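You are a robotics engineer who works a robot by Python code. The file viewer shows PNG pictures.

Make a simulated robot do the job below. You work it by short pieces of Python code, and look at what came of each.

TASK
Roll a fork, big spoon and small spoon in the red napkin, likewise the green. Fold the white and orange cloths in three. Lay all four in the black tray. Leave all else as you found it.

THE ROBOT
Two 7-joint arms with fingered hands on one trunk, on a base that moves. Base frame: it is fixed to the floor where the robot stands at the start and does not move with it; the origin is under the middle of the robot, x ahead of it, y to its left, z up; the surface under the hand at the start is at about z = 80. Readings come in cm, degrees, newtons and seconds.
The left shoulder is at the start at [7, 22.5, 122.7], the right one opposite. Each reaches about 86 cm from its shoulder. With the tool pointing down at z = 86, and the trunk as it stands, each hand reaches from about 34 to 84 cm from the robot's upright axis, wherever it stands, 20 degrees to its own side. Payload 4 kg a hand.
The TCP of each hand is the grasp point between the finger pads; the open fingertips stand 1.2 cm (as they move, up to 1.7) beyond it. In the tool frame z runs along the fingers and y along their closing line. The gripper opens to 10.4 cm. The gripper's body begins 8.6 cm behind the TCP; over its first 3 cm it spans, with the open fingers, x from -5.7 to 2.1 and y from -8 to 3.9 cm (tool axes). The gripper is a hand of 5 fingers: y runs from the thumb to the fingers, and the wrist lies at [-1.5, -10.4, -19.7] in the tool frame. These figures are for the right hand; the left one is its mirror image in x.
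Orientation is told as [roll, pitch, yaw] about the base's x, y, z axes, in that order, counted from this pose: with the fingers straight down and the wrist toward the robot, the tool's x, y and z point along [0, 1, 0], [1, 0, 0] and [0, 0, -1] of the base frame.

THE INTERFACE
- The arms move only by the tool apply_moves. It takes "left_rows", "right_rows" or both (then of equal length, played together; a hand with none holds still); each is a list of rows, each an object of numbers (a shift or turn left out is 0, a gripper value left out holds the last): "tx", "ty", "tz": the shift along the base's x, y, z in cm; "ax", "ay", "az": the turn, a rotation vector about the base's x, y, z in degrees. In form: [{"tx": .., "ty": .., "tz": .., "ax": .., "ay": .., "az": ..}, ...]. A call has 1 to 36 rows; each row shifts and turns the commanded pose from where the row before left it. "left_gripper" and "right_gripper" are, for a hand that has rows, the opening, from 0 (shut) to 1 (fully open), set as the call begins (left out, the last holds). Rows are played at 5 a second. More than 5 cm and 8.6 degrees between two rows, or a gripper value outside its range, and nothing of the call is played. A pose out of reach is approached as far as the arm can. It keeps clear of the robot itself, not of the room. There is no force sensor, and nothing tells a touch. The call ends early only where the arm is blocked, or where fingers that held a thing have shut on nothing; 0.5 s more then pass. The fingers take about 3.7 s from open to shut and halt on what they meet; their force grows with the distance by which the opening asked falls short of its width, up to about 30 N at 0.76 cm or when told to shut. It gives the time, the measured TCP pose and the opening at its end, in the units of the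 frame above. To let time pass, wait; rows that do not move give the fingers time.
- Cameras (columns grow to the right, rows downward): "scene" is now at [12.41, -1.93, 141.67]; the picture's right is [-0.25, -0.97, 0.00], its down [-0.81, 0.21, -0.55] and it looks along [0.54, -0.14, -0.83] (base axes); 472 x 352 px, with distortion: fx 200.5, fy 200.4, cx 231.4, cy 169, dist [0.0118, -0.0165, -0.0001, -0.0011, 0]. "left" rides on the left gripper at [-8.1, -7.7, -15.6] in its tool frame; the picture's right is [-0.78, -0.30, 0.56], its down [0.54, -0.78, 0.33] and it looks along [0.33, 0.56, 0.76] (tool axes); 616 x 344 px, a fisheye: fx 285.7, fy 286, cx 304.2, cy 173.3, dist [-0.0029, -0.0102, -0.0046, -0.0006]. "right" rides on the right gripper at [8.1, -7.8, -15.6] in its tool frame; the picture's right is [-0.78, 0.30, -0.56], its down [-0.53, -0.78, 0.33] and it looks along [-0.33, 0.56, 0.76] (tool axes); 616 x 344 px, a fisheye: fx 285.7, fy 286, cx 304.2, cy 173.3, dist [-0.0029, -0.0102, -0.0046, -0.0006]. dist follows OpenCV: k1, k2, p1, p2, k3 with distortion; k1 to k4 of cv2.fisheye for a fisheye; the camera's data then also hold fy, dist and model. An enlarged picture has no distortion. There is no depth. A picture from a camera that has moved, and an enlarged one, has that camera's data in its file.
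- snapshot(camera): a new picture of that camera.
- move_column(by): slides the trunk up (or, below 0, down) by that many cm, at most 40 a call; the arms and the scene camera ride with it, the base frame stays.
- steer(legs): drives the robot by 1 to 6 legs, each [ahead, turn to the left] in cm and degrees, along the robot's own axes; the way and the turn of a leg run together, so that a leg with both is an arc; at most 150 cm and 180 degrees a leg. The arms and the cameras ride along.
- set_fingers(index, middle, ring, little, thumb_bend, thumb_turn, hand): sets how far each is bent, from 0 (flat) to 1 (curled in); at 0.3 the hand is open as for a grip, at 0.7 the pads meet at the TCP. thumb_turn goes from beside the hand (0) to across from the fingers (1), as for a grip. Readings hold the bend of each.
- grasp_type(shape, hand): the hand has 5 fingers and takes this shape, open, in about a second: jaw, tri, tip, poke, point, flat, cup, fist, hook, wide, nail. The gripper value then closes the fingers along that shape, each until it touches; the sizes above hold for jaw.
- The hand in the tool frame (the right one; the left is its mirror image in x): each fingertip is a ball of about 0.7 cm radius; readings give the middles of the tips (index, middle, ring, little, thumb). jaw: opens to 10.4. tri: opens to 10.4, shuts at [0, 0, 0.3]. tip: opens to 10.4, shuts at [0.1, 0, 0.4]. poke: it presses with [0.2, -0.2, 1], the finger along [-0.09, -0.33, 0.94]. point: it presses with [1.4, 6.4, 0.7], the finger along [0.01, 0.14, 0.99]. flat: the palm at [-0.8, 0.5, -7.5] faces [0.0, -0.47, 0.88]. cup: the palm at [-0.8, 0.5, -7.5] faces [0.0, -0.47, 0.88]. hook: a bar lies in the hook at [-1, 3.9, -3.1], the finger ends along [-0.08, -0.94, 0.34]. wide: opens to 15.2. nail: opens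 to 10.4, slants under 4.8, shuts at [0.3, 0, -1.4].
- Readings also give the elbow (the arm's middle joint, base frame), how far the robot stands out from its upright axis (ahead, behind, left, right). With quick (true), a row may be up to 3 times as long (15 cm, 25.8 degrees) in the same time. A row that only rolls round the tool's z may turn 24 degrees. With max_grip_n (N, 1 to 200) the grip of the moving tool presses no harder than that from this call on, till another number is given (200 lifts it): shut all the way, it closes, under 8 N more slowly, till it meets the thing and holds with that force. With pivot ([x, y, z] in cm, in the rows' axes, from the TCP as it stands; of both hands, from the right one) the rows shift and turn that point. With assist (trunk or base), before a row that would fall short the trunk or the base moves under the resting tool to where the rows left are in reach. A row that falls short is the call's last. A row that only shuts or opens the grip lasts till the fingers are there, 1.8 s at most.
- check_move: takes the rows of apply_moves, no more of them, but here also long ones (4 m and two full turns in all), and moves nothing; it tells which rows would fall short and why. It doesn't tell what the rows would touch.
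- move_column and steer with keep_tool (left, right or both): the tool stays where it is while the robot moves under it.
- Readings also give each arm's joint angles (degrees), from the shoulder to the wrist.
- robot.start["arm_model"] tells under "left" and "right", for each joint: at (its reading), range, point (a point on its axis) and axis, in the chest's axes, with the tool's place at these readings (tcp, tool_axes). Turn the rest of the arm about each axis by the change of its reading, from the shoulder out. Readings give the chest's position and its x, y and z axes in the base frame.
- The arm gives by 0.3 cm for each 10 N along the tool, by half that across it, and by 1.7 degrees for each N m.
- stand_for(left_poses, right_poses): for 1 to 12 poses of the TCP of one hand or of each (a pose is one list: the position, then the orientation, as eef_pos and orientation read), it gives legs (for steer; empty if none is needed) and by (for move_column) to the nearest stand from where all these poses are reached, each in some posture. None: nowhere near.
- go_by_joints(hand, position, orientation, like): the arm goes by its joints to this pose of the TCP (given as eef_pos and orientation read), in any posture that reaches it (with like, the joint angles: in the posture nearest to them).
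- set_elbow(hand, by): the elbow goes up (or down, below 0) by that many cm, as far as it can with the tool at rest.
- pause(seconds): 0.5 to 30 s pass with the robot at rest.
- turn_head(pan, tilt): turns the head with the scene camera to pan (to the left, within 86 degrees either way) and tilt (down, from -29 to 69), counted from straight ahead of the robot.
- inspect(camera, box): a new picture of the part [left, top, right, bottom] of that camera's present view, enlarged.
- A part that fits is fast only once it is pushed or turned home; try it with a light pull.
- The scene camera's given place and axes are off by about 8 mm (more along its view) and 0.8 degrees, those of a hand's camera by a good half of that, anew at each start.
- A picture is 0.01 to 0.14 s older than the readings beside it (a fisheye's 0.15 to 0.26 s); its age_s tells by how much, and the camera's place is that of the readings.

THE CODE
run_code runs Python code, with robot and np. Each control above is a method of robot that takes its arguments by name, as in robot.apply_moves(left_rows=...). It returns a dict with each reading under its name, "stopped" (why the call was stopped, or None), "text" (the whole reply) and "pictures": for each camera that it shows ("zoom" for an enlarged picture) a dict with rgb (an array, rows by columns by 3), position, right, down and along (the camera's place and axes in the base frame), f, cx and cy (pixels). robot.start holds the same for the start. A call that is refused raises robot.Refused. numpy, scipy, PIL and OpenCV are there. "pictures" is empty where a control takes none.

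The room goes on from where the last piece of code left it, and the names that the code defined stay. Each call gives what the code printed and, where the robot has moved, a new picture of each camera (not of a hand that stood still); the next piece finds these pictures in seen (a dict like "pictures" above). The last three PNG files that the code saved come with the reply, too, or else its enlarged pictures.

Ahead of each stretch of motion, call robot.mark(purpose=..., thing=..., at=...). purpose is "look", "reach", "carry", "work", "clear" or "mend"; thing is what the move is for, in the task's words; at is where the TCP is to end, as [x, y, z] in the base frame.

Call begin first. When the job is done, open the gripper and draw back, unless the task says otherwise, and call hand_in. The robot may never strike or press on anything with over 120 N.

Request:
begin()

```text
The code runs in /workdir/runs/start0.
t: 0.0
left_eef_pos: [42.35, 21.63, 94.48]
left_orientation: [0.0, 0.0, 0.0]
left_gripper_width: 10.37
left_shape: jaw
left_bend: [0.3, 0.3, 0.3, 0.3, 0.3, 0.97]
left_fingertips: [[-0.69, 5.76, 0.32], [1.1, 5.9, 0.44], [2.83, 5.96, 0.08], [4.28, 5.74, -1.89], [0.06, -5.85, 0.2]]
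left_joint angles: [6.7, 17.3, -6.6, 138.8, 11.8, -105.8, 17.9]
left_elbow: [12.7, 32.1, 91.5]
right_eef_pos: [46.71, -17.48, 99.08]
right_orientation: [-0.1, 0.1, 0.0]
right_gripper_width: 10.37
right_shape: jaw
right_bend: [0.3, 0.3, 0.3, 0.3, 0.3, 0.97]
right_fingertips: [[0.58, 5.85, 0.27], [-1.06, 5.99, 0.33], [-2.78, 5.9, 0.01], [-4.34, 5.77, -1.9], [-0.02, -5.93, 0.2]]
right_joint angles: [46.1, 46.6, -48.3, 132.0, 36.9, -97.8, 61.0]
right_elbow: [25.0, -45.5, 107.1]
trunk travel left (down, up): [-72.2, 21.8]
robot x, y, heading: [-0.22, 0.23, -0.2]
stands out: [54.0, 27.0, 38.0, 53.0]
chest position: [0.02, -0.0, 122.66]
chest axes: [[1.0, 0.0, -0.0001], [0.0, 1.0, 0.0], [0.0001, 0.0, 1.0]]
head pan, tilt: [-14.6, 56.4]
at 0 s; pictures: scene, right, left
```

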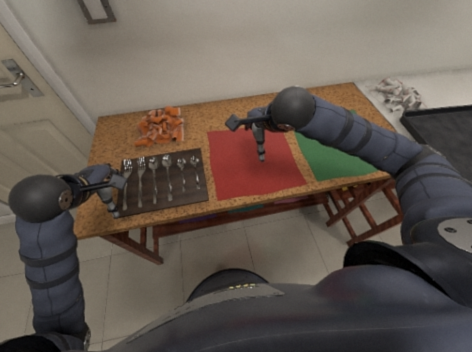

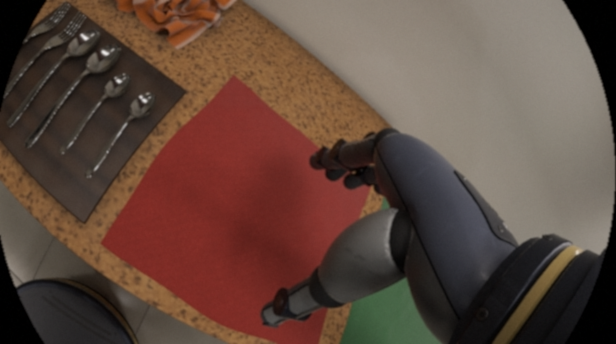

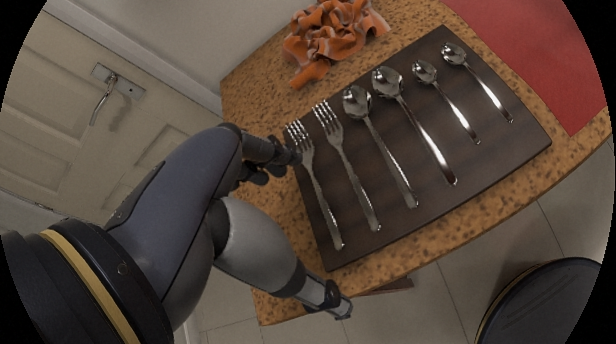

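```python
import time,os
print(os.getcwd())
s=robot.start
print(s.keys())
for k,v in s['pictures'].items():
    print(k,{a:(b if a!='rgb' else b.shape) for a,b in v.items()})
print(s['arm_model'])
from PIL import Image
r=robot.inspect(camera='scene',box=[70,80,270,230])
print(r['text'])
r=robot.inspect(camera='scene',box=[190,60,390,210])
r=robot.inspect(camera='scene',box=[300,50,472,200])
```

```text
/workdir/runs/start0
dict_keys(['stopped', 'text', 't', 'left_eef_pos', 'left_orientation', 'left_gripper_width', 'left_shape', 'left_bend', 'left_fingertips', 'left_joint angles', 'left_elbow', 'right_eef_pos', 'right_orientation', 'right_gripper_width', 'right_shape', 'right_bend', 'right_fingertips', 'right_joint angles', 'right_elbow', 'trunk travel left (down, up)', 'robot x, y, heading', 'stands out', 'chest position', 'chest axes', 'head pan, tilt', 'pictures', 'arm_model'])
scene {'position': array([ 12.41,  -1.93, 141.67]), 'right': array([-0.2521, -0.9677,  0.    ]), 'down': array([-0.8058,  0.2099, -0.5537]), 'along': array([ 0.5358, -0.1396, -0.8327]), 'f': 200.5, 'cx': 231.4, 'cy': 169.0, 'fy': 200.4, 'dist': array([ 0.0118, -0.0165, -0.0001, -0.0011,  0.    ]), 'model': 'radial', 'age_s': 0.034, 'rgb': (352, 472, 3)}
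right {'position': array([ 38.98,  -9.33, 114.69]), 'right': array([ 0.2961, -0.7758,  0.5571]), 'down': array([-0.7774, -0.5347, -0.3313]), 'along': array([ 0.555 , -0.335 , -0.7614]), 'f': 285.7, 'cx': 304.2, 'cy': 173.3, 'fy': 286.0, 'dist': array([-0.0029, -0.0102, -0.0046, -0.0006]), 'model': 'fisheye', 'age_s': 0.192, 'rgb': (344, 616, 3)}
left {'position': array([ 34.59,  13.52, 110.08]), 'right': array([-0.2967, -0.7757, -0.557 ]), 'down': array([-0.7767,  0.5354, -0.3319]), 'along': array([ 0.5557,  0.3342, -0.7613]), 'f': 285.7, 'cx': 304.2, 'cy': 173.3, 'fy': 286.0, 'dist': array([-0.0029, -0.0102, -0.0046, -0.0006]), 'model': 'fisheye', 'age_s': 0.204, 'rgb': (344, 616, 3)}
{'left': {'at': [6.7, 17.3, -6.61, 138.85, 11.83, -105.77, 17.92], 'range': [[-66.0, 170.0], [-23.0, 147.0], [-147.0, 147.0], [2.0, 144.0], [-164.0, 164.0], [-115.0, 115.0], [-172.0, 172.0]], 'point': [[6.98, 15.5, 0.01], [6.98, 22.5, 0.01], [8.09, 25.45, -9.38], [12.65, 32.1, -31.12], [19.92, 29.38, -24.63], [31.89, 23.14, -8.44], [35.2, 23.14, -12.83]], 'axis': [[0.0, -1.0, 0.0], [0.9931, 0.0, 0.1168], [-0.1116, -0.2973, 0.9482], [-0.0798, -0.9484, -0.3068], [-0.5678, 0.2962, -0.768], [-0.246, -0.9514, -0.185], [-0.6016, 0.0002, 0.7988]], 'slides': [False, False, False, False, False, False, False], 'tcp': [42.33, 21.64, -28.16], 'tool_axes': [[0.0002, 1.0, -0.0001], [1.0, -0.0002, -0.0002], [-0.0002, -0.0001, -1.0]]}, 'right': {'at': [46.08, 46.6, -48.3, 132.01, 36.93, -97.79, 61.04], 'range': [[-66.0, 170.0], [-23.0, 147.0], [-147.0, 147.0], [2.0, 144.0], [-164.0, 164.0], [-115.0, 115.0], [-172.0, 172.0]], 'point': [[6.98, -15.5, 0.01], [6.98, -22.5, 0.01], [11.88, -29.69, -4.71], [25.02, -45.45, -15.51], [29.89, -37.23, -12.16], [36.26, -18.95, -3.82], [39.56, -18.95, -8.22]], 'axis':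 [[0.0, -1.0, 0.0], [-0.6936, 0.0, -0.7204], [0.495, -0.7266, -0.4766], [0.1696, -0.4571, 0.8731], [0.3018, 0.8674, 0.3955], [0.6992, -0.4834, 0.5266], [0.6012, -0.001, -0.7991]], 'slides': [False, False, False, False, False, False, False], 'tcp': [46.68, -17.47, -23.56], 'tool_axes': [[-0.0001, 1.0, -0.0013], [1.0, 0.0001, -0.0008], [-0.0008, -0.0013, -1.0]]}}
2.34 times; it has an f, cx and cy of its own
at 0 s; pictures: 002_zoom.png, 003_zoom.png, 004_zoom.png
```

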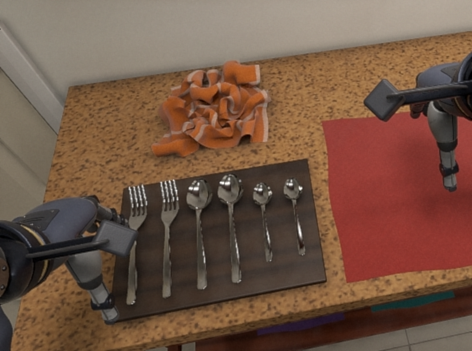

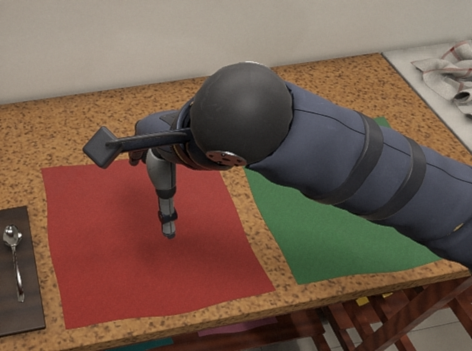

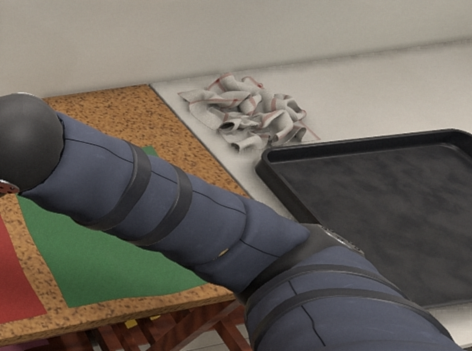

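```python
open('/workdir/h.py','w').write('''
import numpy as np, cv2
from PIL import Image, ImageDraw
from scipy.spatial.transform import Rotation as Rot
def ray(p,u,v):
    fy=p.get('fy',p['f'])
    m=p.get('model',None)
    K=np.array([[p['f'],0,p['cx']],[0,fy,p['cy']],[0,0,1.]])
    pt=np.array([[[u,v]]],float)
    if m=='fisheye':
        x,y=(u-p['cx'])/p['f'],(v-p['cy'])/fy
        rd=np.hypot(x,y); th=rd; k=p['dist']
        for _ in range(30):
            th=rd/(1+k[0]*th**2+k[1]*th**4+k[2]*th**6+k[3]*th**8)
        s=np.sin(th)/max(rd,1e-9)
        d=p['right']*x*s+p['down']*y*s+p['along']*np.cos(th)
        return d/np.linalg.norm(d)
    elif m=='radial':
        x,y=cv2.undistortPoints(pt,K,np.array(p['dist'],float))[0,0]
    else:
        x,y=(u-p['cx'])/p['f'],(v-p['cy'])/fy
    d=p['right']*x+p['down']*y+p['along']
    return d/np.linalg.norm(d)
def px2w(p,u,v,z):
    d=ray(p,u,v); o=np.array(p['position'])
    return o+d*(z-o[2])/d[2]
def w2px(p,P):
    P=np.asarray(P,float); sh=P.shape[:-1]
    Q=P.reshape(-1,3)-p['position']
    X,Y,Z=Q@p['right'],Q@p['down'],Q@p['along']
    fy=p.get('fy',p['f']); m=p.get('model',None)
    if m=='fisheye':
        r=np.hypot(X,Y); th=np.arctan2(r,Z); k=p['dist']
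        td=th*(1+k[0]*th**2+k[1]*th**4+k[2]*th**6+k[3]*th**8)
        x,y=X/np.maximum(r,1e-9)*td,Y/np.maximum(r,1e-9)*td
        bad=th>1.35
    else:
        bad=Z<=1e-3
        Z=np.maximum(Z,1e-3)
        x,y=X/Z,Y/Z
        if m=='radial':
            k1,k2,p1,p2,k3=p['dist']; r2=x*x+y*y
            bad=bad|(r2>3)
            c=1+k1*r2+k2*r2**2+k3*r2**3
            x,y=x*c+2*p1*x*y+p2*(r2+2*x*x), y*c+p1*(r2+2*y*y)+2*p2*x*y
    uv=np.stack([x*p['f']+p['cx'],y*fy+p['cy']],-1)
    uv[bad]=-1e4
    return uv.reshape(sh+(2,))
def tri(obs):
    A=np.zeros((3,3));b=np.zeros(3)
    for p,u,v in obs:
        d=ray(p,u,v);M=np.eye(3)-np.outer(d,d);A+=M;b+=M@p['position']
    X=np.linalg.solve(A,b)
    res=[float(np.linalg.norm(np.cross(X-p['position'],ray(p,u,v)))) for p,u,v in obs]
    return X,np.round(res,2)
def ortho(p,x0,x1,y0,y1,z,s=14,name=None,grid=5,pts=None):
    # up = +x, left = +y
    H=int((x1-x0)*s);W=int((y1-y0)*s)
    xs=x1-(np.arange(H)+.5)/s; ys=y1-(np.arange(W)+.5)/s
    X,Y=np.meshgrid(xs,ys,indexing='ij')
    uv=w2px(p,np.stack([X,Y,np.full_like(X,z)],-1)).astype(np.float32)
    im=cv2.remap(np.ascontiguousarray(p['rgb']),uv[...,0],uv[...,1],cv2.INTER_CUBIC)
    if name:
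        I=Image.fromarray(im).convert('RGB');d=ImageDraw.Draw(I,'RGBA')
        if grid:
            for x in np.arange(np.ceil(x0/grid)*grid,x1,grid):
                r=(x1-x)*s;d.line([(0,r),(W,r)],fill=(0,255,255,60));d.text((1,r-11),'%g'%x,fill=(255,255,0,255))
            for y in np.arange(np.ceil(y0/grid)*grid,y1,grid):
                c=(y1-y)*s;d.line([(c,0),(c,H)],fill=(0,255,255,60));d.text((c+2,0),'%g'%y,fill=(255,255,0,255))
        if pts is not None:
            for q in pts:
                r=(x1-q[0])*s;c=(y1-q[1])*s
                d.ellipse([c-3,r-3,c+3,r+3],outline=(255,0,255,255))
        I.save(name)
    return im
def save(p,name,k=2):
    im=Image.fromarray(p['rgb']);im.resize((int(im.width*k),int(im.height*k)),Image.LANCZOS).save(name)
R0=np.array([[0,1,0],[1,0,0],[0,0,-1.]]).T
def o2R(o): return Rot.from_euler('xyz',o,degrees=True).as_matrix()@R0
def R2o(R): return Rot.from_matrix(R@R0.T).as_euler('xyz',degrees=True)
''')
exec(open('/workdir/h.py').read())
P0=robot.start['pictures']
Z0a=robot.inspect(camera='scene',box=[80,90,230,240])['pictures']['zoom']
Z0b=robot.inspect(camera='scene',box=[190,90,400,220])['pictures']['zoom']
print({a:b for a,b in Z0a.items() if a!='rgb'})
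robot.mark(purpose='look',thing='black tray and white cloth')
r=robot.turn_head(pan=-58,tilt=42)
print(r['text'])
```

```text
{'position': array([ 12.41,  -1.93, 141.67]), 'right': array([-0.2521, -0.9677,  0.    ]), 'down': array([-0.8058,  0.2099, -0.5537]), 'along': array([ 0.5358, -0.1396, -0.8327]), 'f': 469.0, 'cx': 414.2, 'cy': 184.6, 'age_s': 0.034}
t: 1.5
left_eef_pos: [42.35, 21.63, 94.48]
left_orientation: [0.0, 0.0, 0.0]
left_gripper_width: 10.37
left_shape: jaw
left_bend: [0.3, 0.3, 0.3, 0.3, 0.3, 0.97]
left_fingertips: [[-0.69, 5.76, 0.32], [1.1, 5.9, 0.44], [2.83, 5.96, 0.08], [4.28, 5.74, -1.89], [0.06, -5.85, 0.2]]
left_joint angles: [6.7, 17.3, -6.6, 138.8, 11.8, -105.8, 17.9]
left_elbow: [12.7, 32.1, 91.5]
right_eef_pos: [46.71, -17.48, 99.08]
right_orientation: [-0.1, 0.1, 0.0]
right_gripper_width: 10.37
right_shape: jaw
right_bend: [0.3, 0.3, 0.3, 0.3, 0.3, 0.97]
right_fingertips: [[0.58, 5.85, 0.27], [-1.06, 5.99, 0.33], [-2.78, 5.9, 0.01], [-4.34, 5.77, -1.9], [-0.02, -5.93, 0.2]]
right_joint angles: [46.1, 46.6, -48.3, 132.0, 36.9, -97.8, 61.0]
right_elbow: [25.0, -45.5, 107.1]
trunk travel left (down, up): [-72.2, 21.8]
robot x, y, heading: [-0.22, 0.23, -0.2]
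stands out: [54.0, 27.0, 38.0, 53.0]
chest position: [0.01, -0.0, 122.66]
chest axes: [[1.0, 0.0, -0.0001], [0.0, 1.0, 0.0], [0.0001, 0.0, 1.0]]
head pan, tilt: [-58.0, 42.0]
at 2 s; pictures: scene, 005_zoom.png, 006_zoom.png
```

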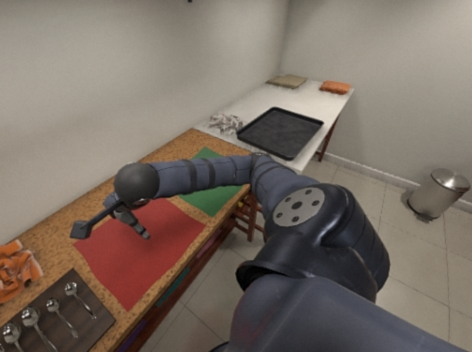

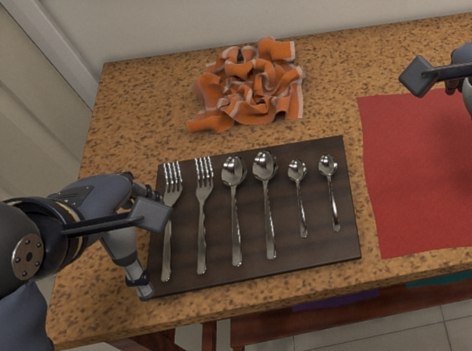

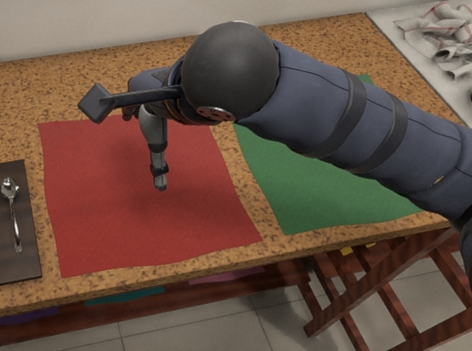

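```python
P1=seen['scene']
Z1a=robot.inspect(camera='scene',box=[255,60,365,120])['pictures']['zoom']
Z1b=robot.inspect(camera='scene',box=[190,85,340,175])['pictures']['zoom']
save(Z1a,'a.png',2);save(Z1b,'b.png',2)
ortho(P1,10,110,-230,-20,80,s=6,name='c.png',grid=10);
```

```text
at 2 s; pictures: a.png, b.png, c.png
```

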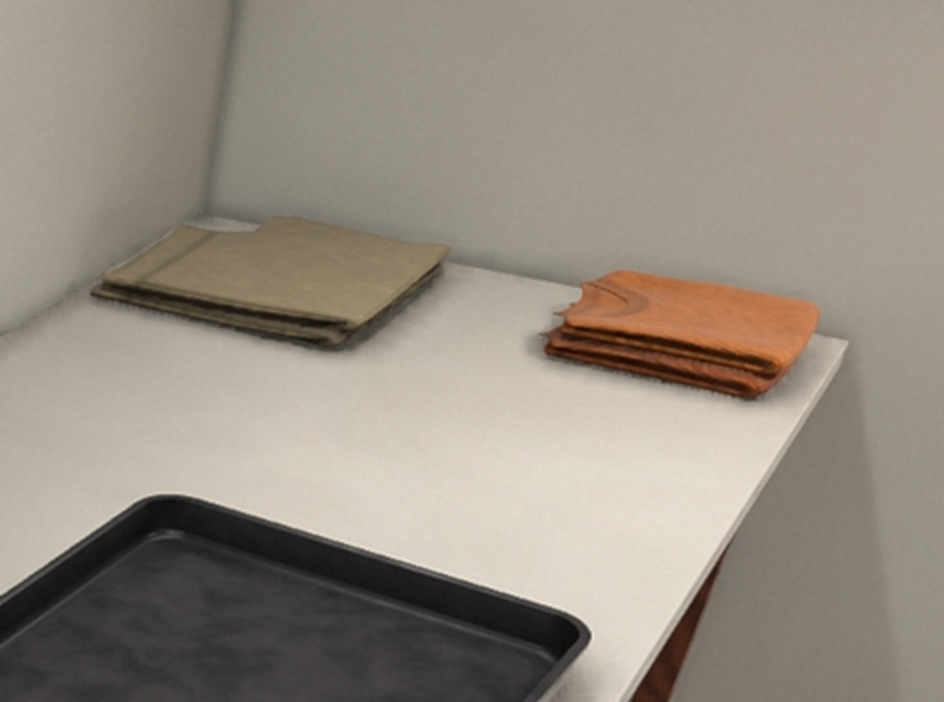

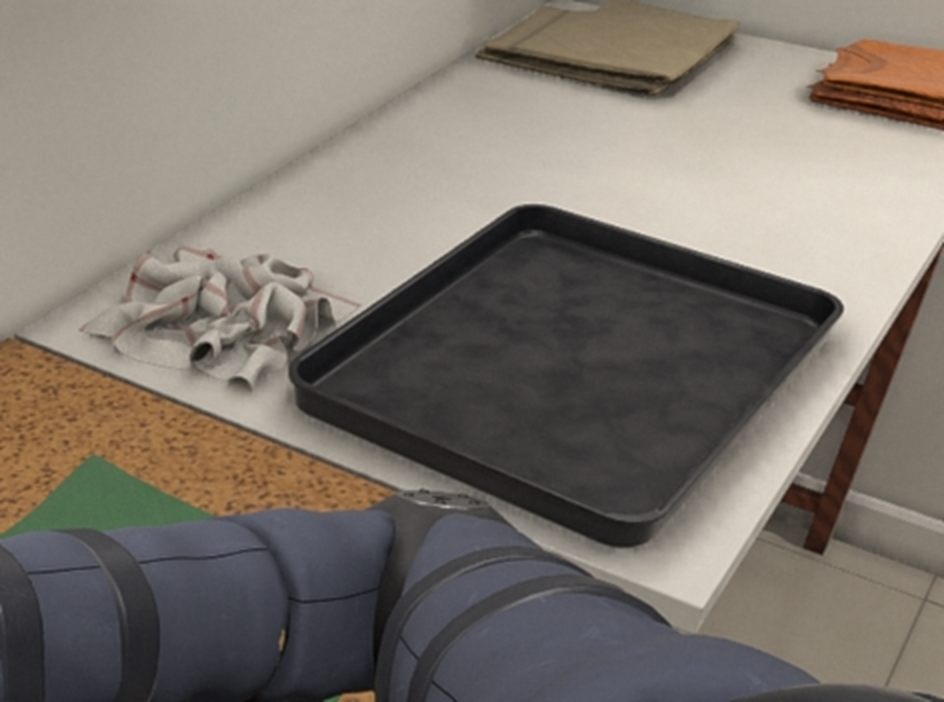

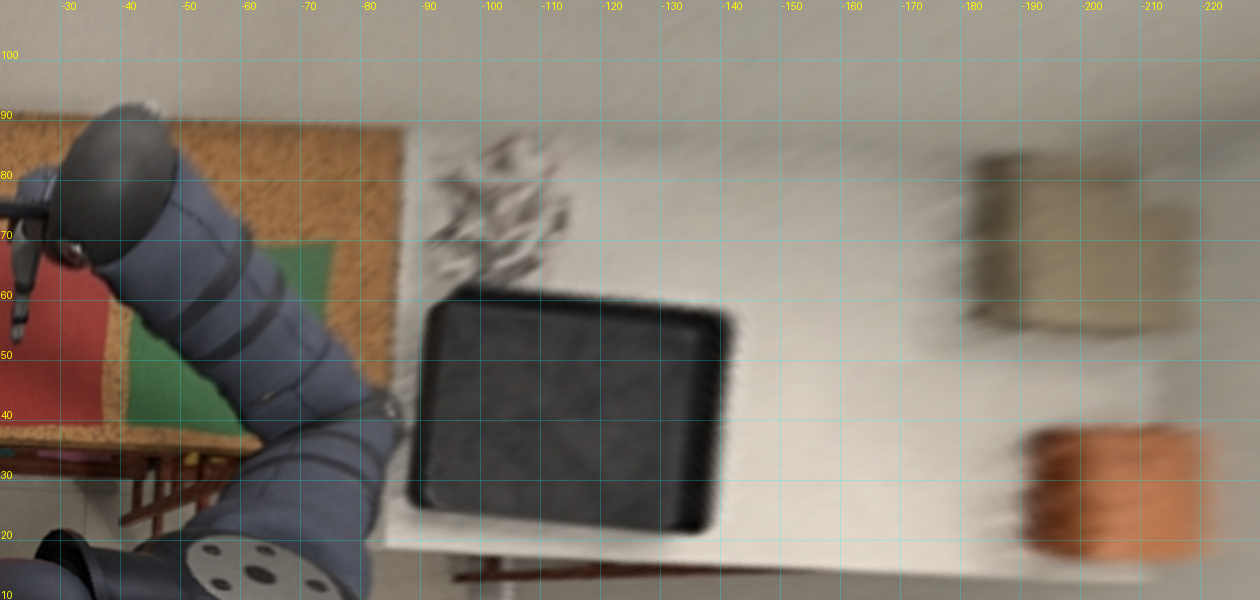

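```python
ortho(P0['scene'],25,95,-90,45,80,s=9,name='a.png',grid=5);
ortho(Z0a,28,92,-15,40,80,s=14,name='b.png',grid=5);
ortho(P0['left'],28,92,-15,40,80,s=14,name='c.png',grid=5);
```

```text
at 2 s; pictures: a.png, b.png, c.png
```

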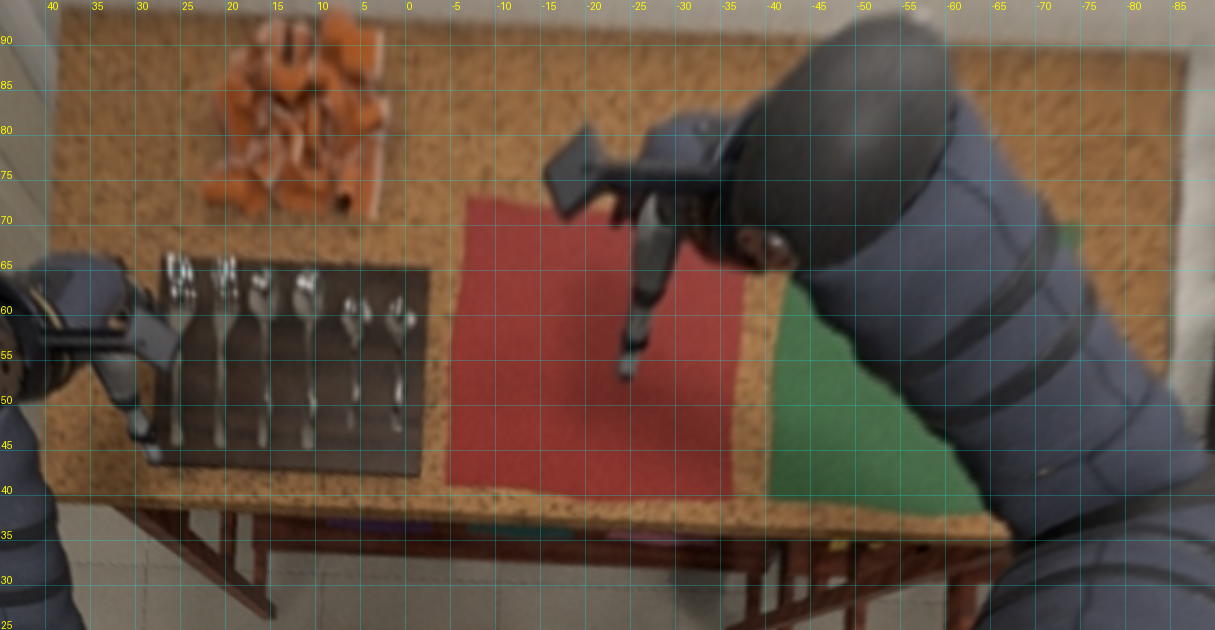

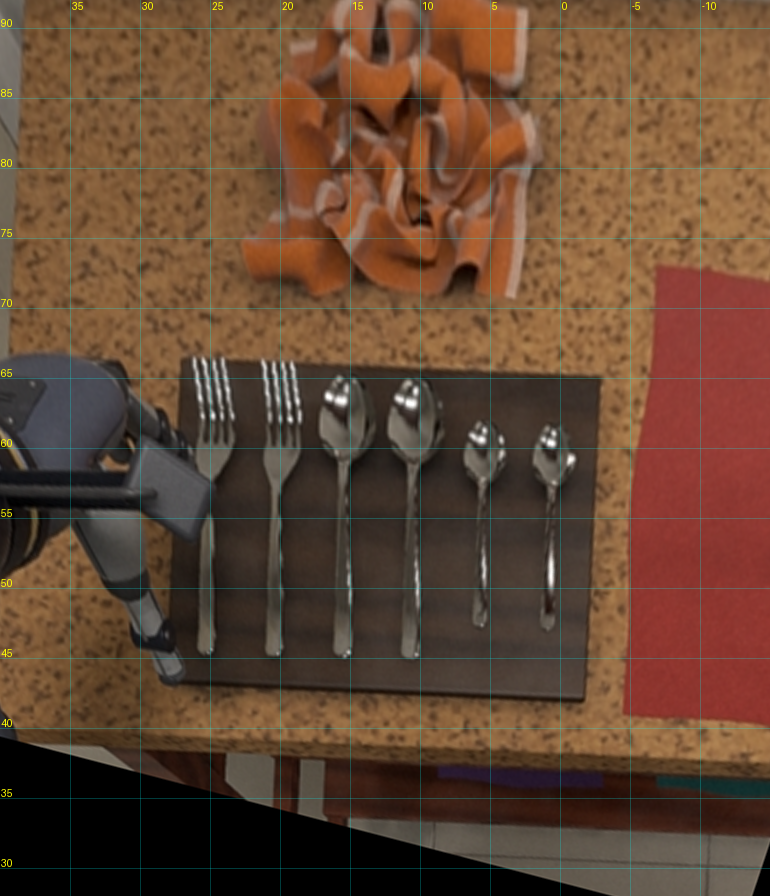

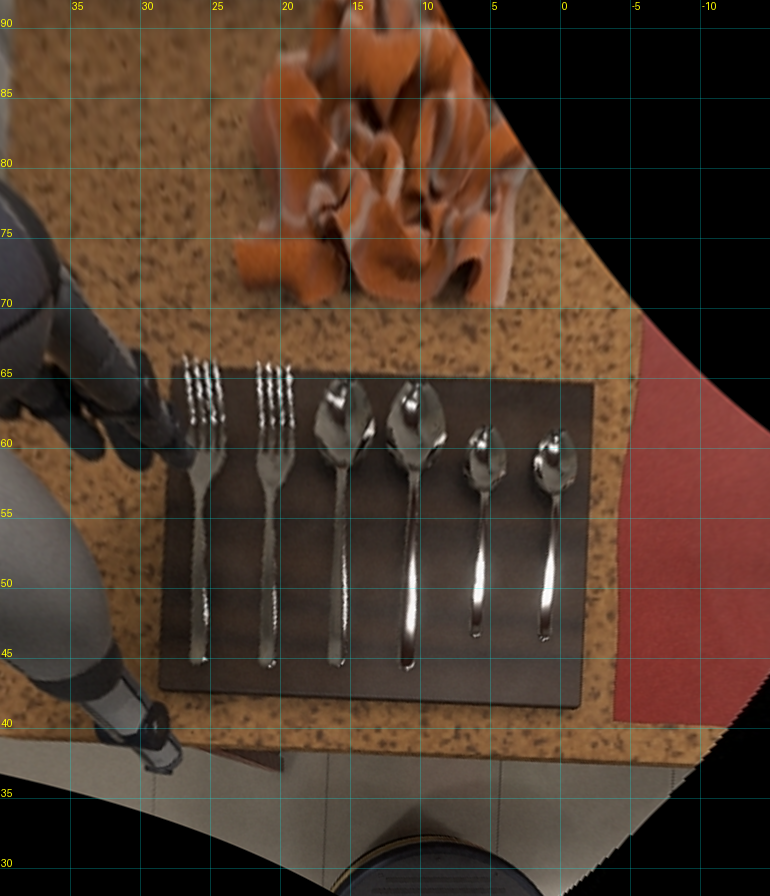

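```python
Za=robot.inspect(camera='left',box=[255,0,425,95])['pictures']['zoom']
Zb=robot.inspect(camera='scene',box=[190,95,268,153])['pictures']['zoom']
Zc=robot.inspect(camera='right',box=[0,0,250,180])['pictures']['zoom']
save(Za,'a.png',2);save(Zb,'b.png',2);save(Zc,'c.png',2)
import importlib
for m in ['numba','torch','matplotlib','skimage']:
    print(m, importlib.util.find_spec(m) is not None)
print(os.cpu_count())
```

```text
numba False
torch False
matplotlib False
skimage False
2
at 2 s; pictures: a.png, b.png, c.png
```

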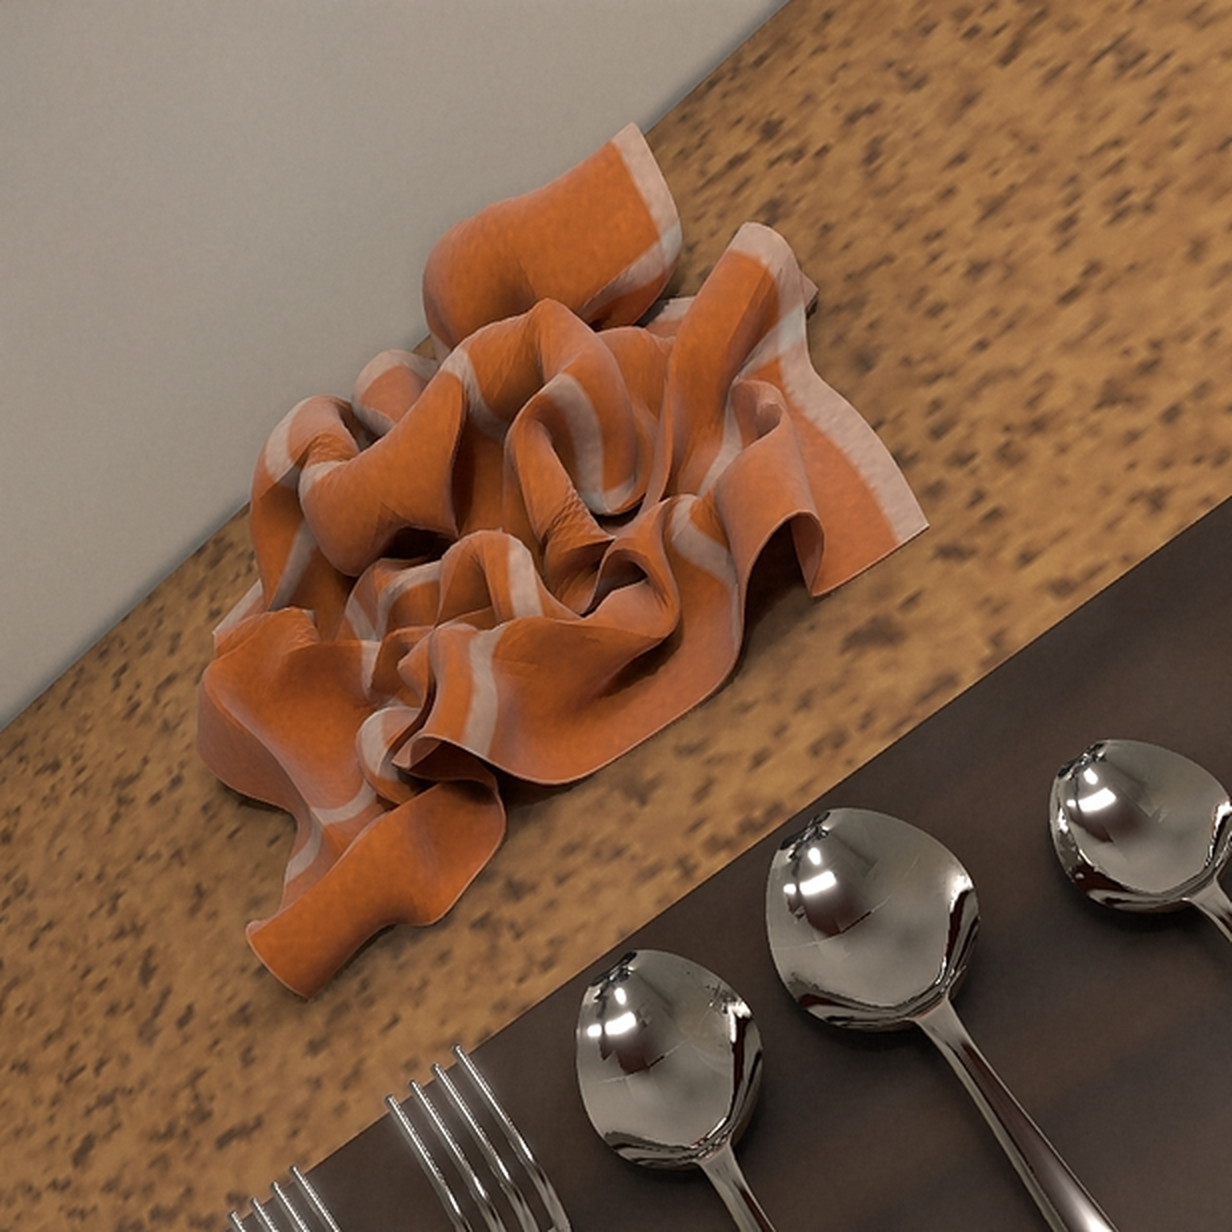

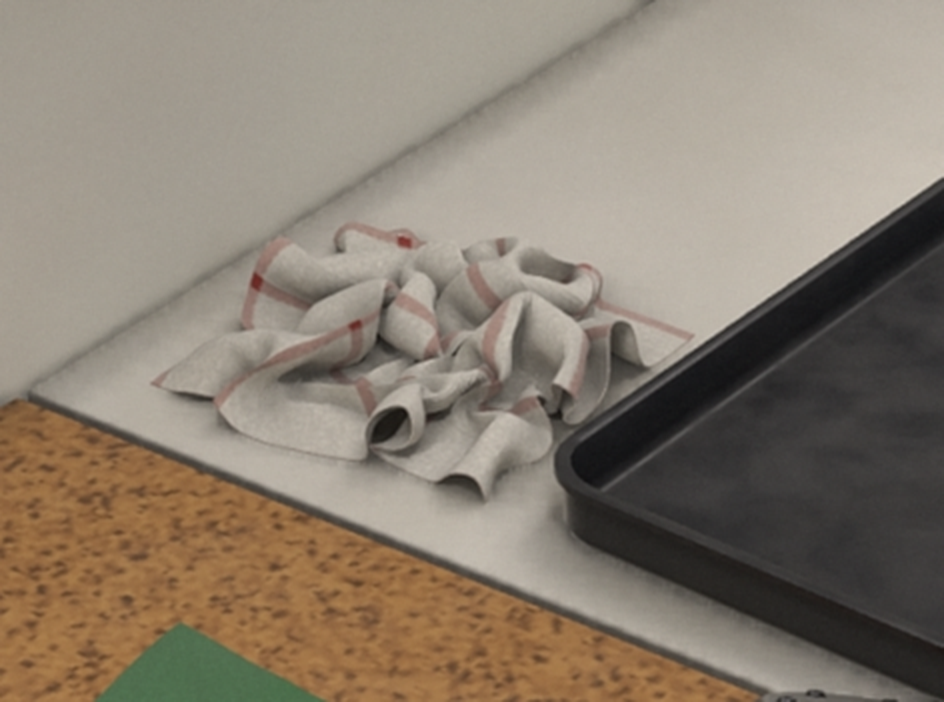

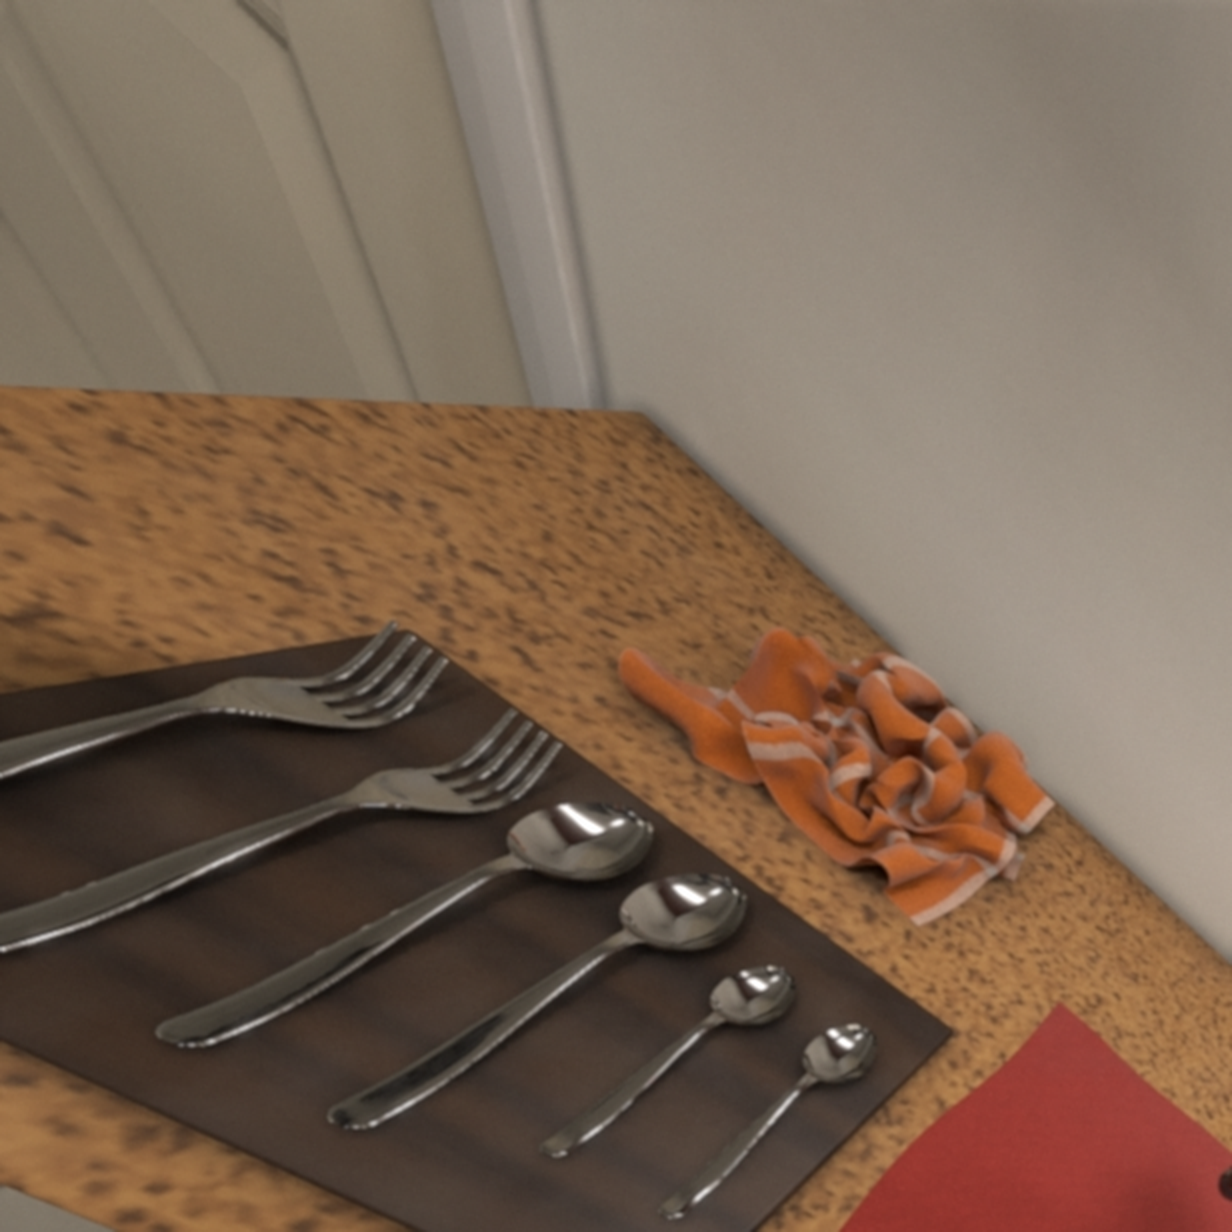

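```python
open('/workdir/h2.py','w').write('''
import pickle
CAL=globals().get('CAL',{'left':np.zeros(6),'right':np.zeros(6),'scene':np.zeros(6)})
def axes(p): return np.stack([p['right'],p['down'],p['along']],1)
def corr(p,cal=None):
    # p has 'cam','B' (axes of the unzoomed camera) and 'raw' (told position, axes)
    d=(cal or CAL)[p['cam']]; B=p['B']; pos,A=p['raw']
    dR=Rot.from_rotvec(B@np.radians(d[3:])).as_matrix()
    q=dict(p); q['position']=pos+B@d[:3]; A2=dR@A
    q['right'],q['down'],q['along']=A2[:,0],A2[:,1],A2[:,2]
    return q
def tag(p,cam,B=None):
    p=dict(p);p['cam']=cam;p['B']=axes(p) if B is None else B;p['raw']=(np.array(p['position']),axes(p))
    return corr(p)
def snap(cam):
    return tag(robot.snapshot(camera=cam)['pictures'][cam],cam)
def zoom(cam,box,base=None):
    base=base or snap(cam)
    return tag(robot.inspect(camera=cam,box=[int(round(b)) for b in box])['pictures']['zoom'],cam,base['B'])
def shot(cam,P,half,name=None,k=1.5,base=None):
    base=base or snap(cam)
    P=np.array(P,float);u,v=w2px(base,P)
    h=max(base['f']*half/np.linalg.norm(P-base['position']),20)
    H,W=base['rgb'].shape[:2]
    hv=h*H/W if cam=='scene' else h
    box=[max(0,u-h),max(0,v-hv),min(W,u+h),min(H,v+hv)]
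    z=zoom(cam,box,base)
    if name: save(z,name,k)
    return z
def grid_on(p,name,z,xr,yr,step=2,k=1.5,pts=None):
    im=Image.fromarray(p['rgb']);im=im.resize((int(im.width*k),int(im.height*k)),Image.LANCZOS);d=ImageDraw.Draw(im,'RGBA')
    if pts is not None:
        for q in pts:
            u,v=(w2px(p,np.array(q,float))+.5)*k-.5
            d.ellipse([u-4,v-4,u+4,v+4],outline=(0,255,255,255))
    im.save(name)
''')
exec(open('/workdir/h2.py').read())
V=[]
bl=snap('left');br=snap('right');bs=snap('scene')
for P in [(70,0,80),(70,28,80),(42,10,80),(45,32,80),(45,-3,80),(54,12,80)]:
    V.append(shot('left',P,13,base=bl))
for P in [(72,-3,80),(78,-20,80),(42,-3,80),(42,-22,80),(54,12,80),(72,25,80)]:
    V.append(shot('right',P,15,base=br))
for P in [(72,-3,80),(45,-3,80),(50,-36,80),(42,-22,80),(56,12,80)]:
    V.append(shot('scene',P,22,base=bs))
V.append(tag(Z0a,'scene',axes(P0['scene'])));V.append(tag(Z0b,'scene',axes(P0['scene'])))
for v in V: print(v['cam'],v['rgb'].shape,v['f'],v['cx'],v['cy'],v.get('model'))
ortho(V[5],38,70,-6,32,80,s=28,name='a.png');ortho(V[10],38,70,-6,32,80,s=28,name='b.png');ortho(V[16],38,70,-6,32,80,s=28,name='c.png');
```

```text
left (616, 616, 3) 778.7 -84.1 752.1 None
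left (616, 616, 3) 1016.9 432.9 546.0 None
left (616, 616, 3) 224.0 135.6 135.6 None
left (616, 616, 3) 722.0 325.5 56.0 None
left (616, 616, 3) 143.6 307.8 307.8 None
left (616, 616, 3) 604.2 9.8 462.2 None
right (616, 616, 3) 717.7 616.2 633.2 None
right (616, 616, 3) 962.4 296.3 584.4 None
right (616, 616, 3) 143.6 307.8 307.8 None
right (616, 616, 3) 560.2 509.9 60.6 None
right (616, 616, 3) 276.8 593.5 593.5 None
right (616, 616, 3) 361.6 775.2 775.2 None
scene (351, 472, 3) 902.9 1025.3 -223.7 None
scene (351, 472, 3) 750.7 697.1 -354.7 None
scene (351, 472, 3) 859.2 451.0 -17.3 None
scene (351, 472, 3) 779.8 476.1 -162.9 None
scene (351, 472, 3) 917.7 1138.1 -572.2 None
scene (351, 472, 3) 469.0 414.2 184.6 None
scene (351, 472, 3) 448.6 92.5 206.7 None
at 2 s; pictures: a.png, b.png, c.png
```

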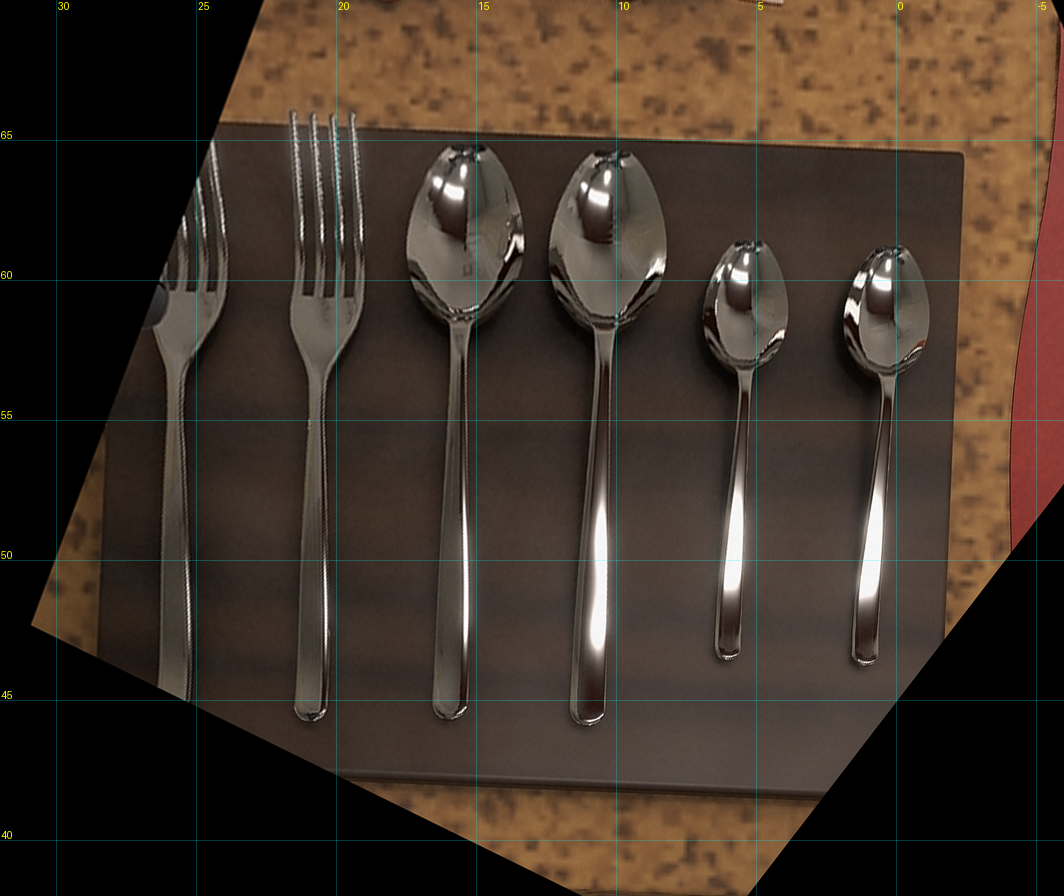

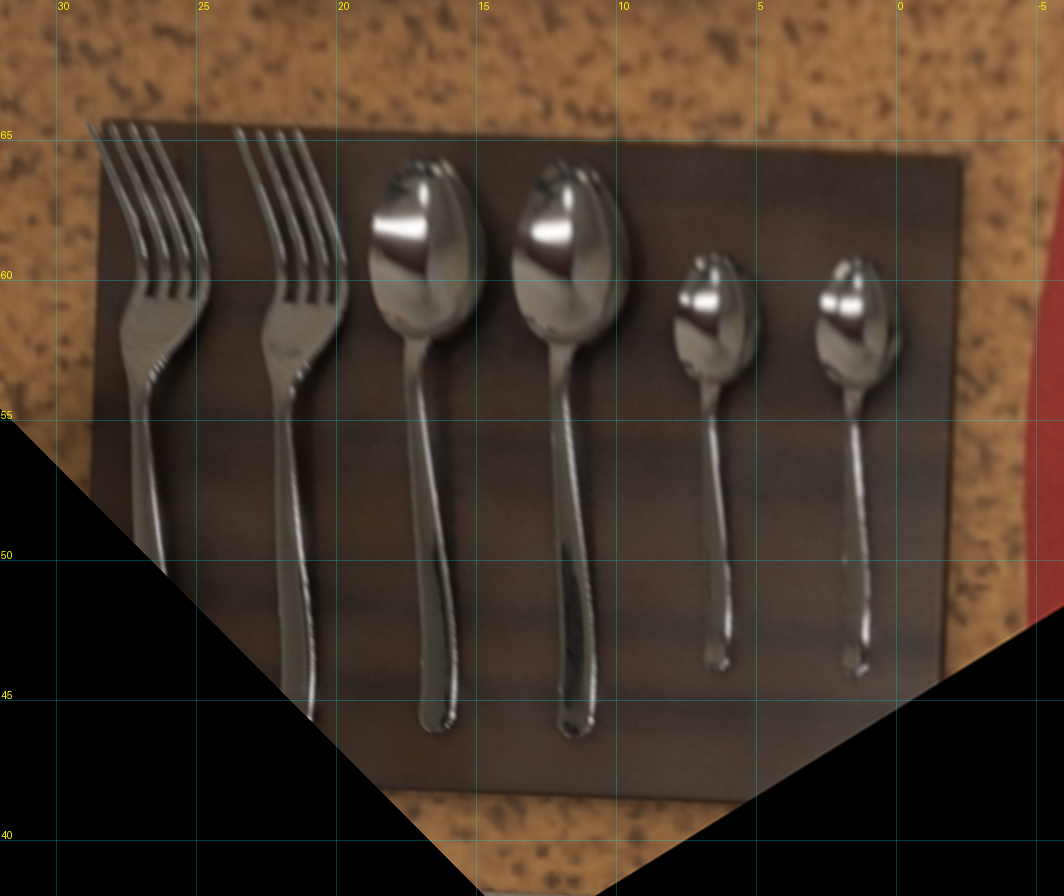

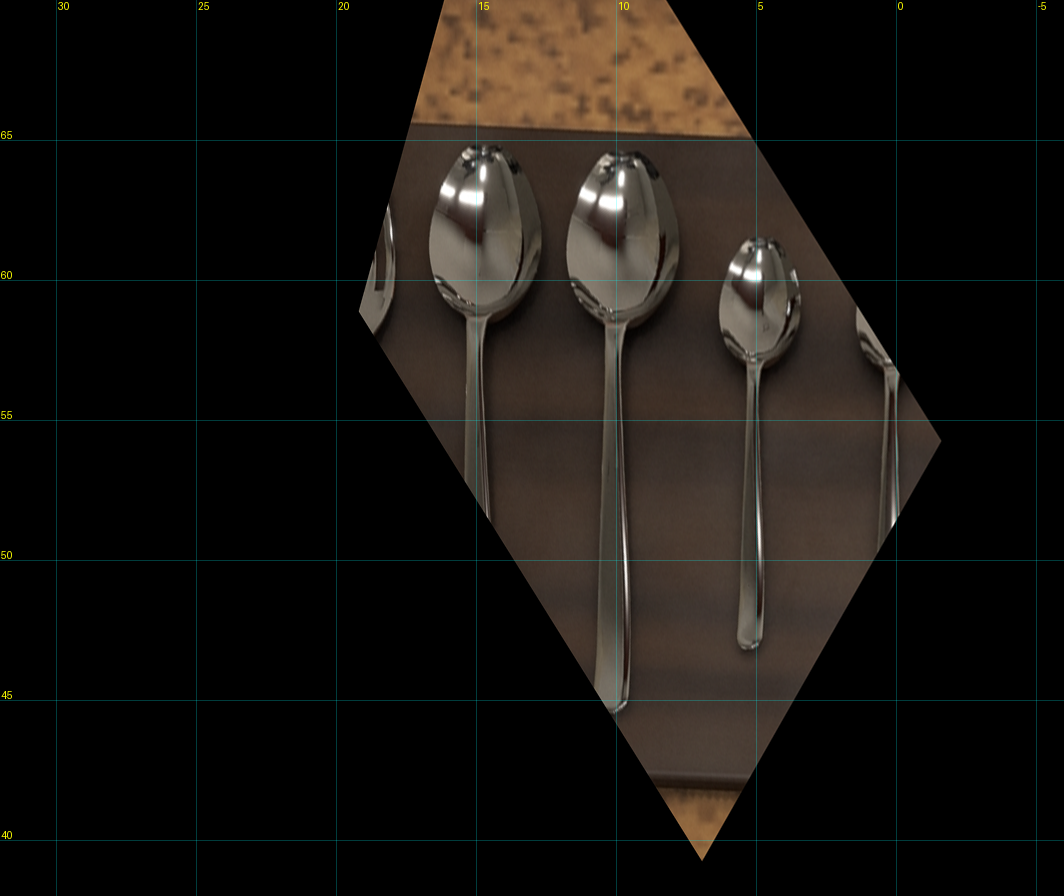

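```python
open('/workdir/h3.py','w').write('''
from scipy.optimize import least_squares
from scipy import ndimage as ndi
def corkmask(im):
    f=cv2.GaussianBlur(im.astype(np.float32),(0,0),2)+1
    R,G,B=f[...,0],f[...,1],f[...,2]
    return (G/R>0.56)&(G/R<0.76)&(B/R<0.56)&(B/R>0.2)&(R>70)
def prep(p,reg,z,s=10):
    im=ortho(p,*reg,z,s=s)
    m=corkmask(im); m=ndi.binary_closing(m,iterations=3)&(im.sum(-1)>0)
    g=im.astype(np.float32).mean(-1)
    g=cv2.GaussianBlur(g,(0,0),1.2)-cv2.GaussianBlur(g,(0,0),8)
    return g,m
def matches(views,reg,z,s=10,hw=14,sr=16,thr=0.72,pairs=None,step=18):
    pr=[prep(corr(v),reg,z,s) for v in views]
    er=[ndi.minimum_filter(m.astype(np.uint8),2*hw+1)>0 for g,m in pr]
    out=[]
    for i in range(len(views)):
        for j in range(i+1,len(views)):
            if np.linalg.norm(views[i]['raw'][0]-views[j]['raw'][0])<0.5: continue
            if pairs is not None and not pairs(i,j): continue
            both=er[i]&er[j];H,W=both.shape
            if not both.any(): continue
            ci,cj=corr(views[i]),corr(views[j]);o=[]
            for r in range(hw+sr,H-hw-sr,step):
                for c in range(hw+sr,W-hw-sr,step):
                    if not both[r,c]: continue
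                    T=pr[i][0][r-hw:r+hw+1,c-hw:c+hw+1];S=pr[j][0][r-hw-sr:r+hw+sr+1,c-hw-sr:c+hw+sr+1]
                    M=cv2.matchTemplate(S,T,cv2.TM_CCOEFF_NORMED);_,mx,_,(a,b)=cv2.minMaxLoc(M)
                    if mx<thr or a in(0,2*sr) or b in(0,2*sr): continue
                    da=(M[b,a-1]-M[b,a+1])/(2*(M[b,a-1]-2*mx+M[b,a+1]));db=(M[b-1,a]-M[b+1,a])/(2*(M[b-1,a]-2*mx+M[b+1,a]))
                    A=np.array([reg[1]-(r+.5)/s,reg[3]-(c+.5)/s,z]);Bq=A-np.array([(b+db-sr)/s,(a+da-sr)/s,0])
                    # directions in the camera axes
                    o.append(np.r_[axes(ci).T@(A-ci['position']),axes(cj).T@(Bq-cj['position'])])
            if len(o)>=3:
                o=np.array(o)
                if len(o)>60: o=o[np.random.RandomState(0).choice(len(o),60,replace=False)]
                out.append(({k:v for k,v in views[i].items() if k!='rgb'},{k:v for k,v in views[j].items() if k!='rgb'},o))
    return out
def solve(MS,z0=80,extra=None):
    sig={'left':(0.27,0.27),'right':(0.27,0.27),'scene':(0.5,0.5)}
    cams=['left','right','scene']
    def hit(v,D,cal,z):
        c=corr(v,cal);d=D@axes(c).T
        return (c['position']+d*((z-c['position'][2])/d[:,2])[:,None])[:,:2]
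    def f(x,dat=False):
        cal={c:x[6*i:6*i+6] for i,c in enumerate(cams)};z=x[18];r=[]
        for a,b,o in MS:
            e=(hit(a,o[:,:3],cal,z)-hit(b,o[:,3:],cal,z))
            if dat: r.append((a['cam'],b['cam'],len(o),np.round(np.median(e,0),2)));continue
            e=e/0.05; n=np.linalg.norm(e,axis=1,keepdims=True)
            r.append((e/(1+(n/3)**2)**.25).ravel()*min(1,(6/len(o))**.5))
        if dat: return r
        for c in cams: r.append(cal[c][:3]/sig[c][0]);r.append(cal[c][3:]/sig[c][1])
        r.append([(z-z0)/1.0])
        if extra: r.append(extra(cal,z))
        return np.concatenate(r)
    x0=np.r_[CAL['left'],CAL['right'],CAL['scene'],z0]
    s=least_squares(f,x0)
    sd=np.sqrt(np.diag(np.linalg.inv(s.jac.T@s.jac)))
    return {c:s.x[6*i:6*i+6] for i,c in enumerate(cams)},s.x[18],sd,f(s.x,True)
''')
exec(open('/workdir/h3.py').read())
REG=(34,94,-50,42)
MS=matches(V,REG,80)
cal,zt,sd,rep=solve(MS)
print({k:np.round(v,2) for k,v in cal.items()},zt,np.round(sd,2))
for x in rep: print(x)
```

```text
{'left': array([ 0.25,  0.15, -0.64, -0.03,  0.13,  0.22]), 'right': array([-0.28,  0.  , -0.07, -0.58, -0.08, -0.03]), 'scene': array([ 0.28,  0.51, -0.38, -0.36, -0.29, -0.01])} 80.01381779452475 [0.17 0.13 0.19 0.1  0.06 0.08 0.13 0.16 0.18 0.08 0.08 0.1  0.07 0.14
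 0.14 0.05 0.09 0.1  0.26]
('left', 'right', 60, array([-0.06,  0.04]))
('left', 'right', 29, array([-0.08,  0.06]))
('left', 'right', 59, array([-0.08, -0.05]))
('left', 'right', 60, array([-0.07, -0.01]))
('left', 'right', 6, array([-0.03,  0.  ]))
('left', 'scene', 4, array([-0.04, -0.01]))
('left', 'scene', 60, array([-0.07,  0.  ]))
('left', 'scene', 39, array([-0.06,  0.02]))
('left', 'right', 60, array([-0.08, -0.05]))
('left', 'right', 60, array([-0.1 , -0.02]))
('left', 'right', 60, array([-0.09, -0.  ]))
('left', 'scene', 60, array([-0.09, -0.02]))
('left', 'right', 7, array([0.05, 0.04]))
('left', 'right', 60, array([ 0.04, -0.02]))
('left', 'right', 60, array([0.05, 0.01]))
('left', 'right', 60, array([0.05, 0.04]))
('left', 'scene', 4, array([ 0.05, -0.  ]))
('left', 'scene', 60, array([0.06, 0.02]))
('left', 'right', 60, array([0.11, 0.02]))
('left', 'right', 60, array([0.1 , 0.02]))
('left', 'right', 60, array([ 0.09, -0.05]))
('left', 'right', 60, array([ 0.11, -0.02]))
('left', 'right', 60, array([0.15, 0.05]))
('left', 'scene', 6, array([ 0.09, -0.02]))
('left', 'scene', 4, array([ 0.11, -0.01]))
('left', 'scene', 60, array([ 0.1 , -0.01]))
('left', 'scene', 60, array([ 0.09, -0.  ]))
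('left', 'right', 22, array([-0.03,  0.04]))
('left', 'right', 27, array([-0.04, -0.05]))
('left', 'right', 28, array([-0.04, -0.01]))
('left', 'right', 12, array([-0.03,  0.  ]))
('left', 'scene', 3, array([-0.04,  0.  ]))
('left', 'scene', 4, array([-0.03, -0.01]))
('left', 'scene', 23, array([-0.03, -0.  ]))
('left', 'scene', 5, array([-0.02,  0.02]))
('right', 'scene', 51, array([-0.02, -0.03]))
('right', 'scene', 60, array([-0.01, -0.04]))
('right', 'scene', 60, array([-0.01, -0.03]))
('right', 'scene', 20, array([-0.01, -0.02]))
('right', 'scene', 60, array([-0.01, -0.04]))
('right', 'scene', 60, array([ 0.  , -0.03]))
('right', 'scene', 41, array([0.02, 0.07]))
('right', 'scene', 4, array([-0.01,  0.03]))
('right', 'scene', 60, array([0.01, 0.04]))
('right', 'scene', 60, array([0.02, 0.07]))
('right', 'scene', 50, array([-0.  ,  0.03]))
('right', 'scene', 4, array([-0.02, -0.02]))
('right', 'scene', 60, array([0.  , 0.01]))
('right', 'scene', 60, array([0.01, 0.03]))
('right', 'scene', 4, array([-0.02, -0.03]))
('right', 'scene', 60, array([-0.  , -0.02]))
('scene', 'scene', 54, array([ 0.  , -0.02]))
('scene', 'scene', 29, array([ 0.01, -0.01]))
('scene', 'scene', 6, array([ 0., -0.]))
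('scene', 'scene', 6, array([0.01, 0.01]))
('scene', 'scene', 6, array([0.02, 0.  ]))
at 2 s; pictures: none, as the robot has not moved
```

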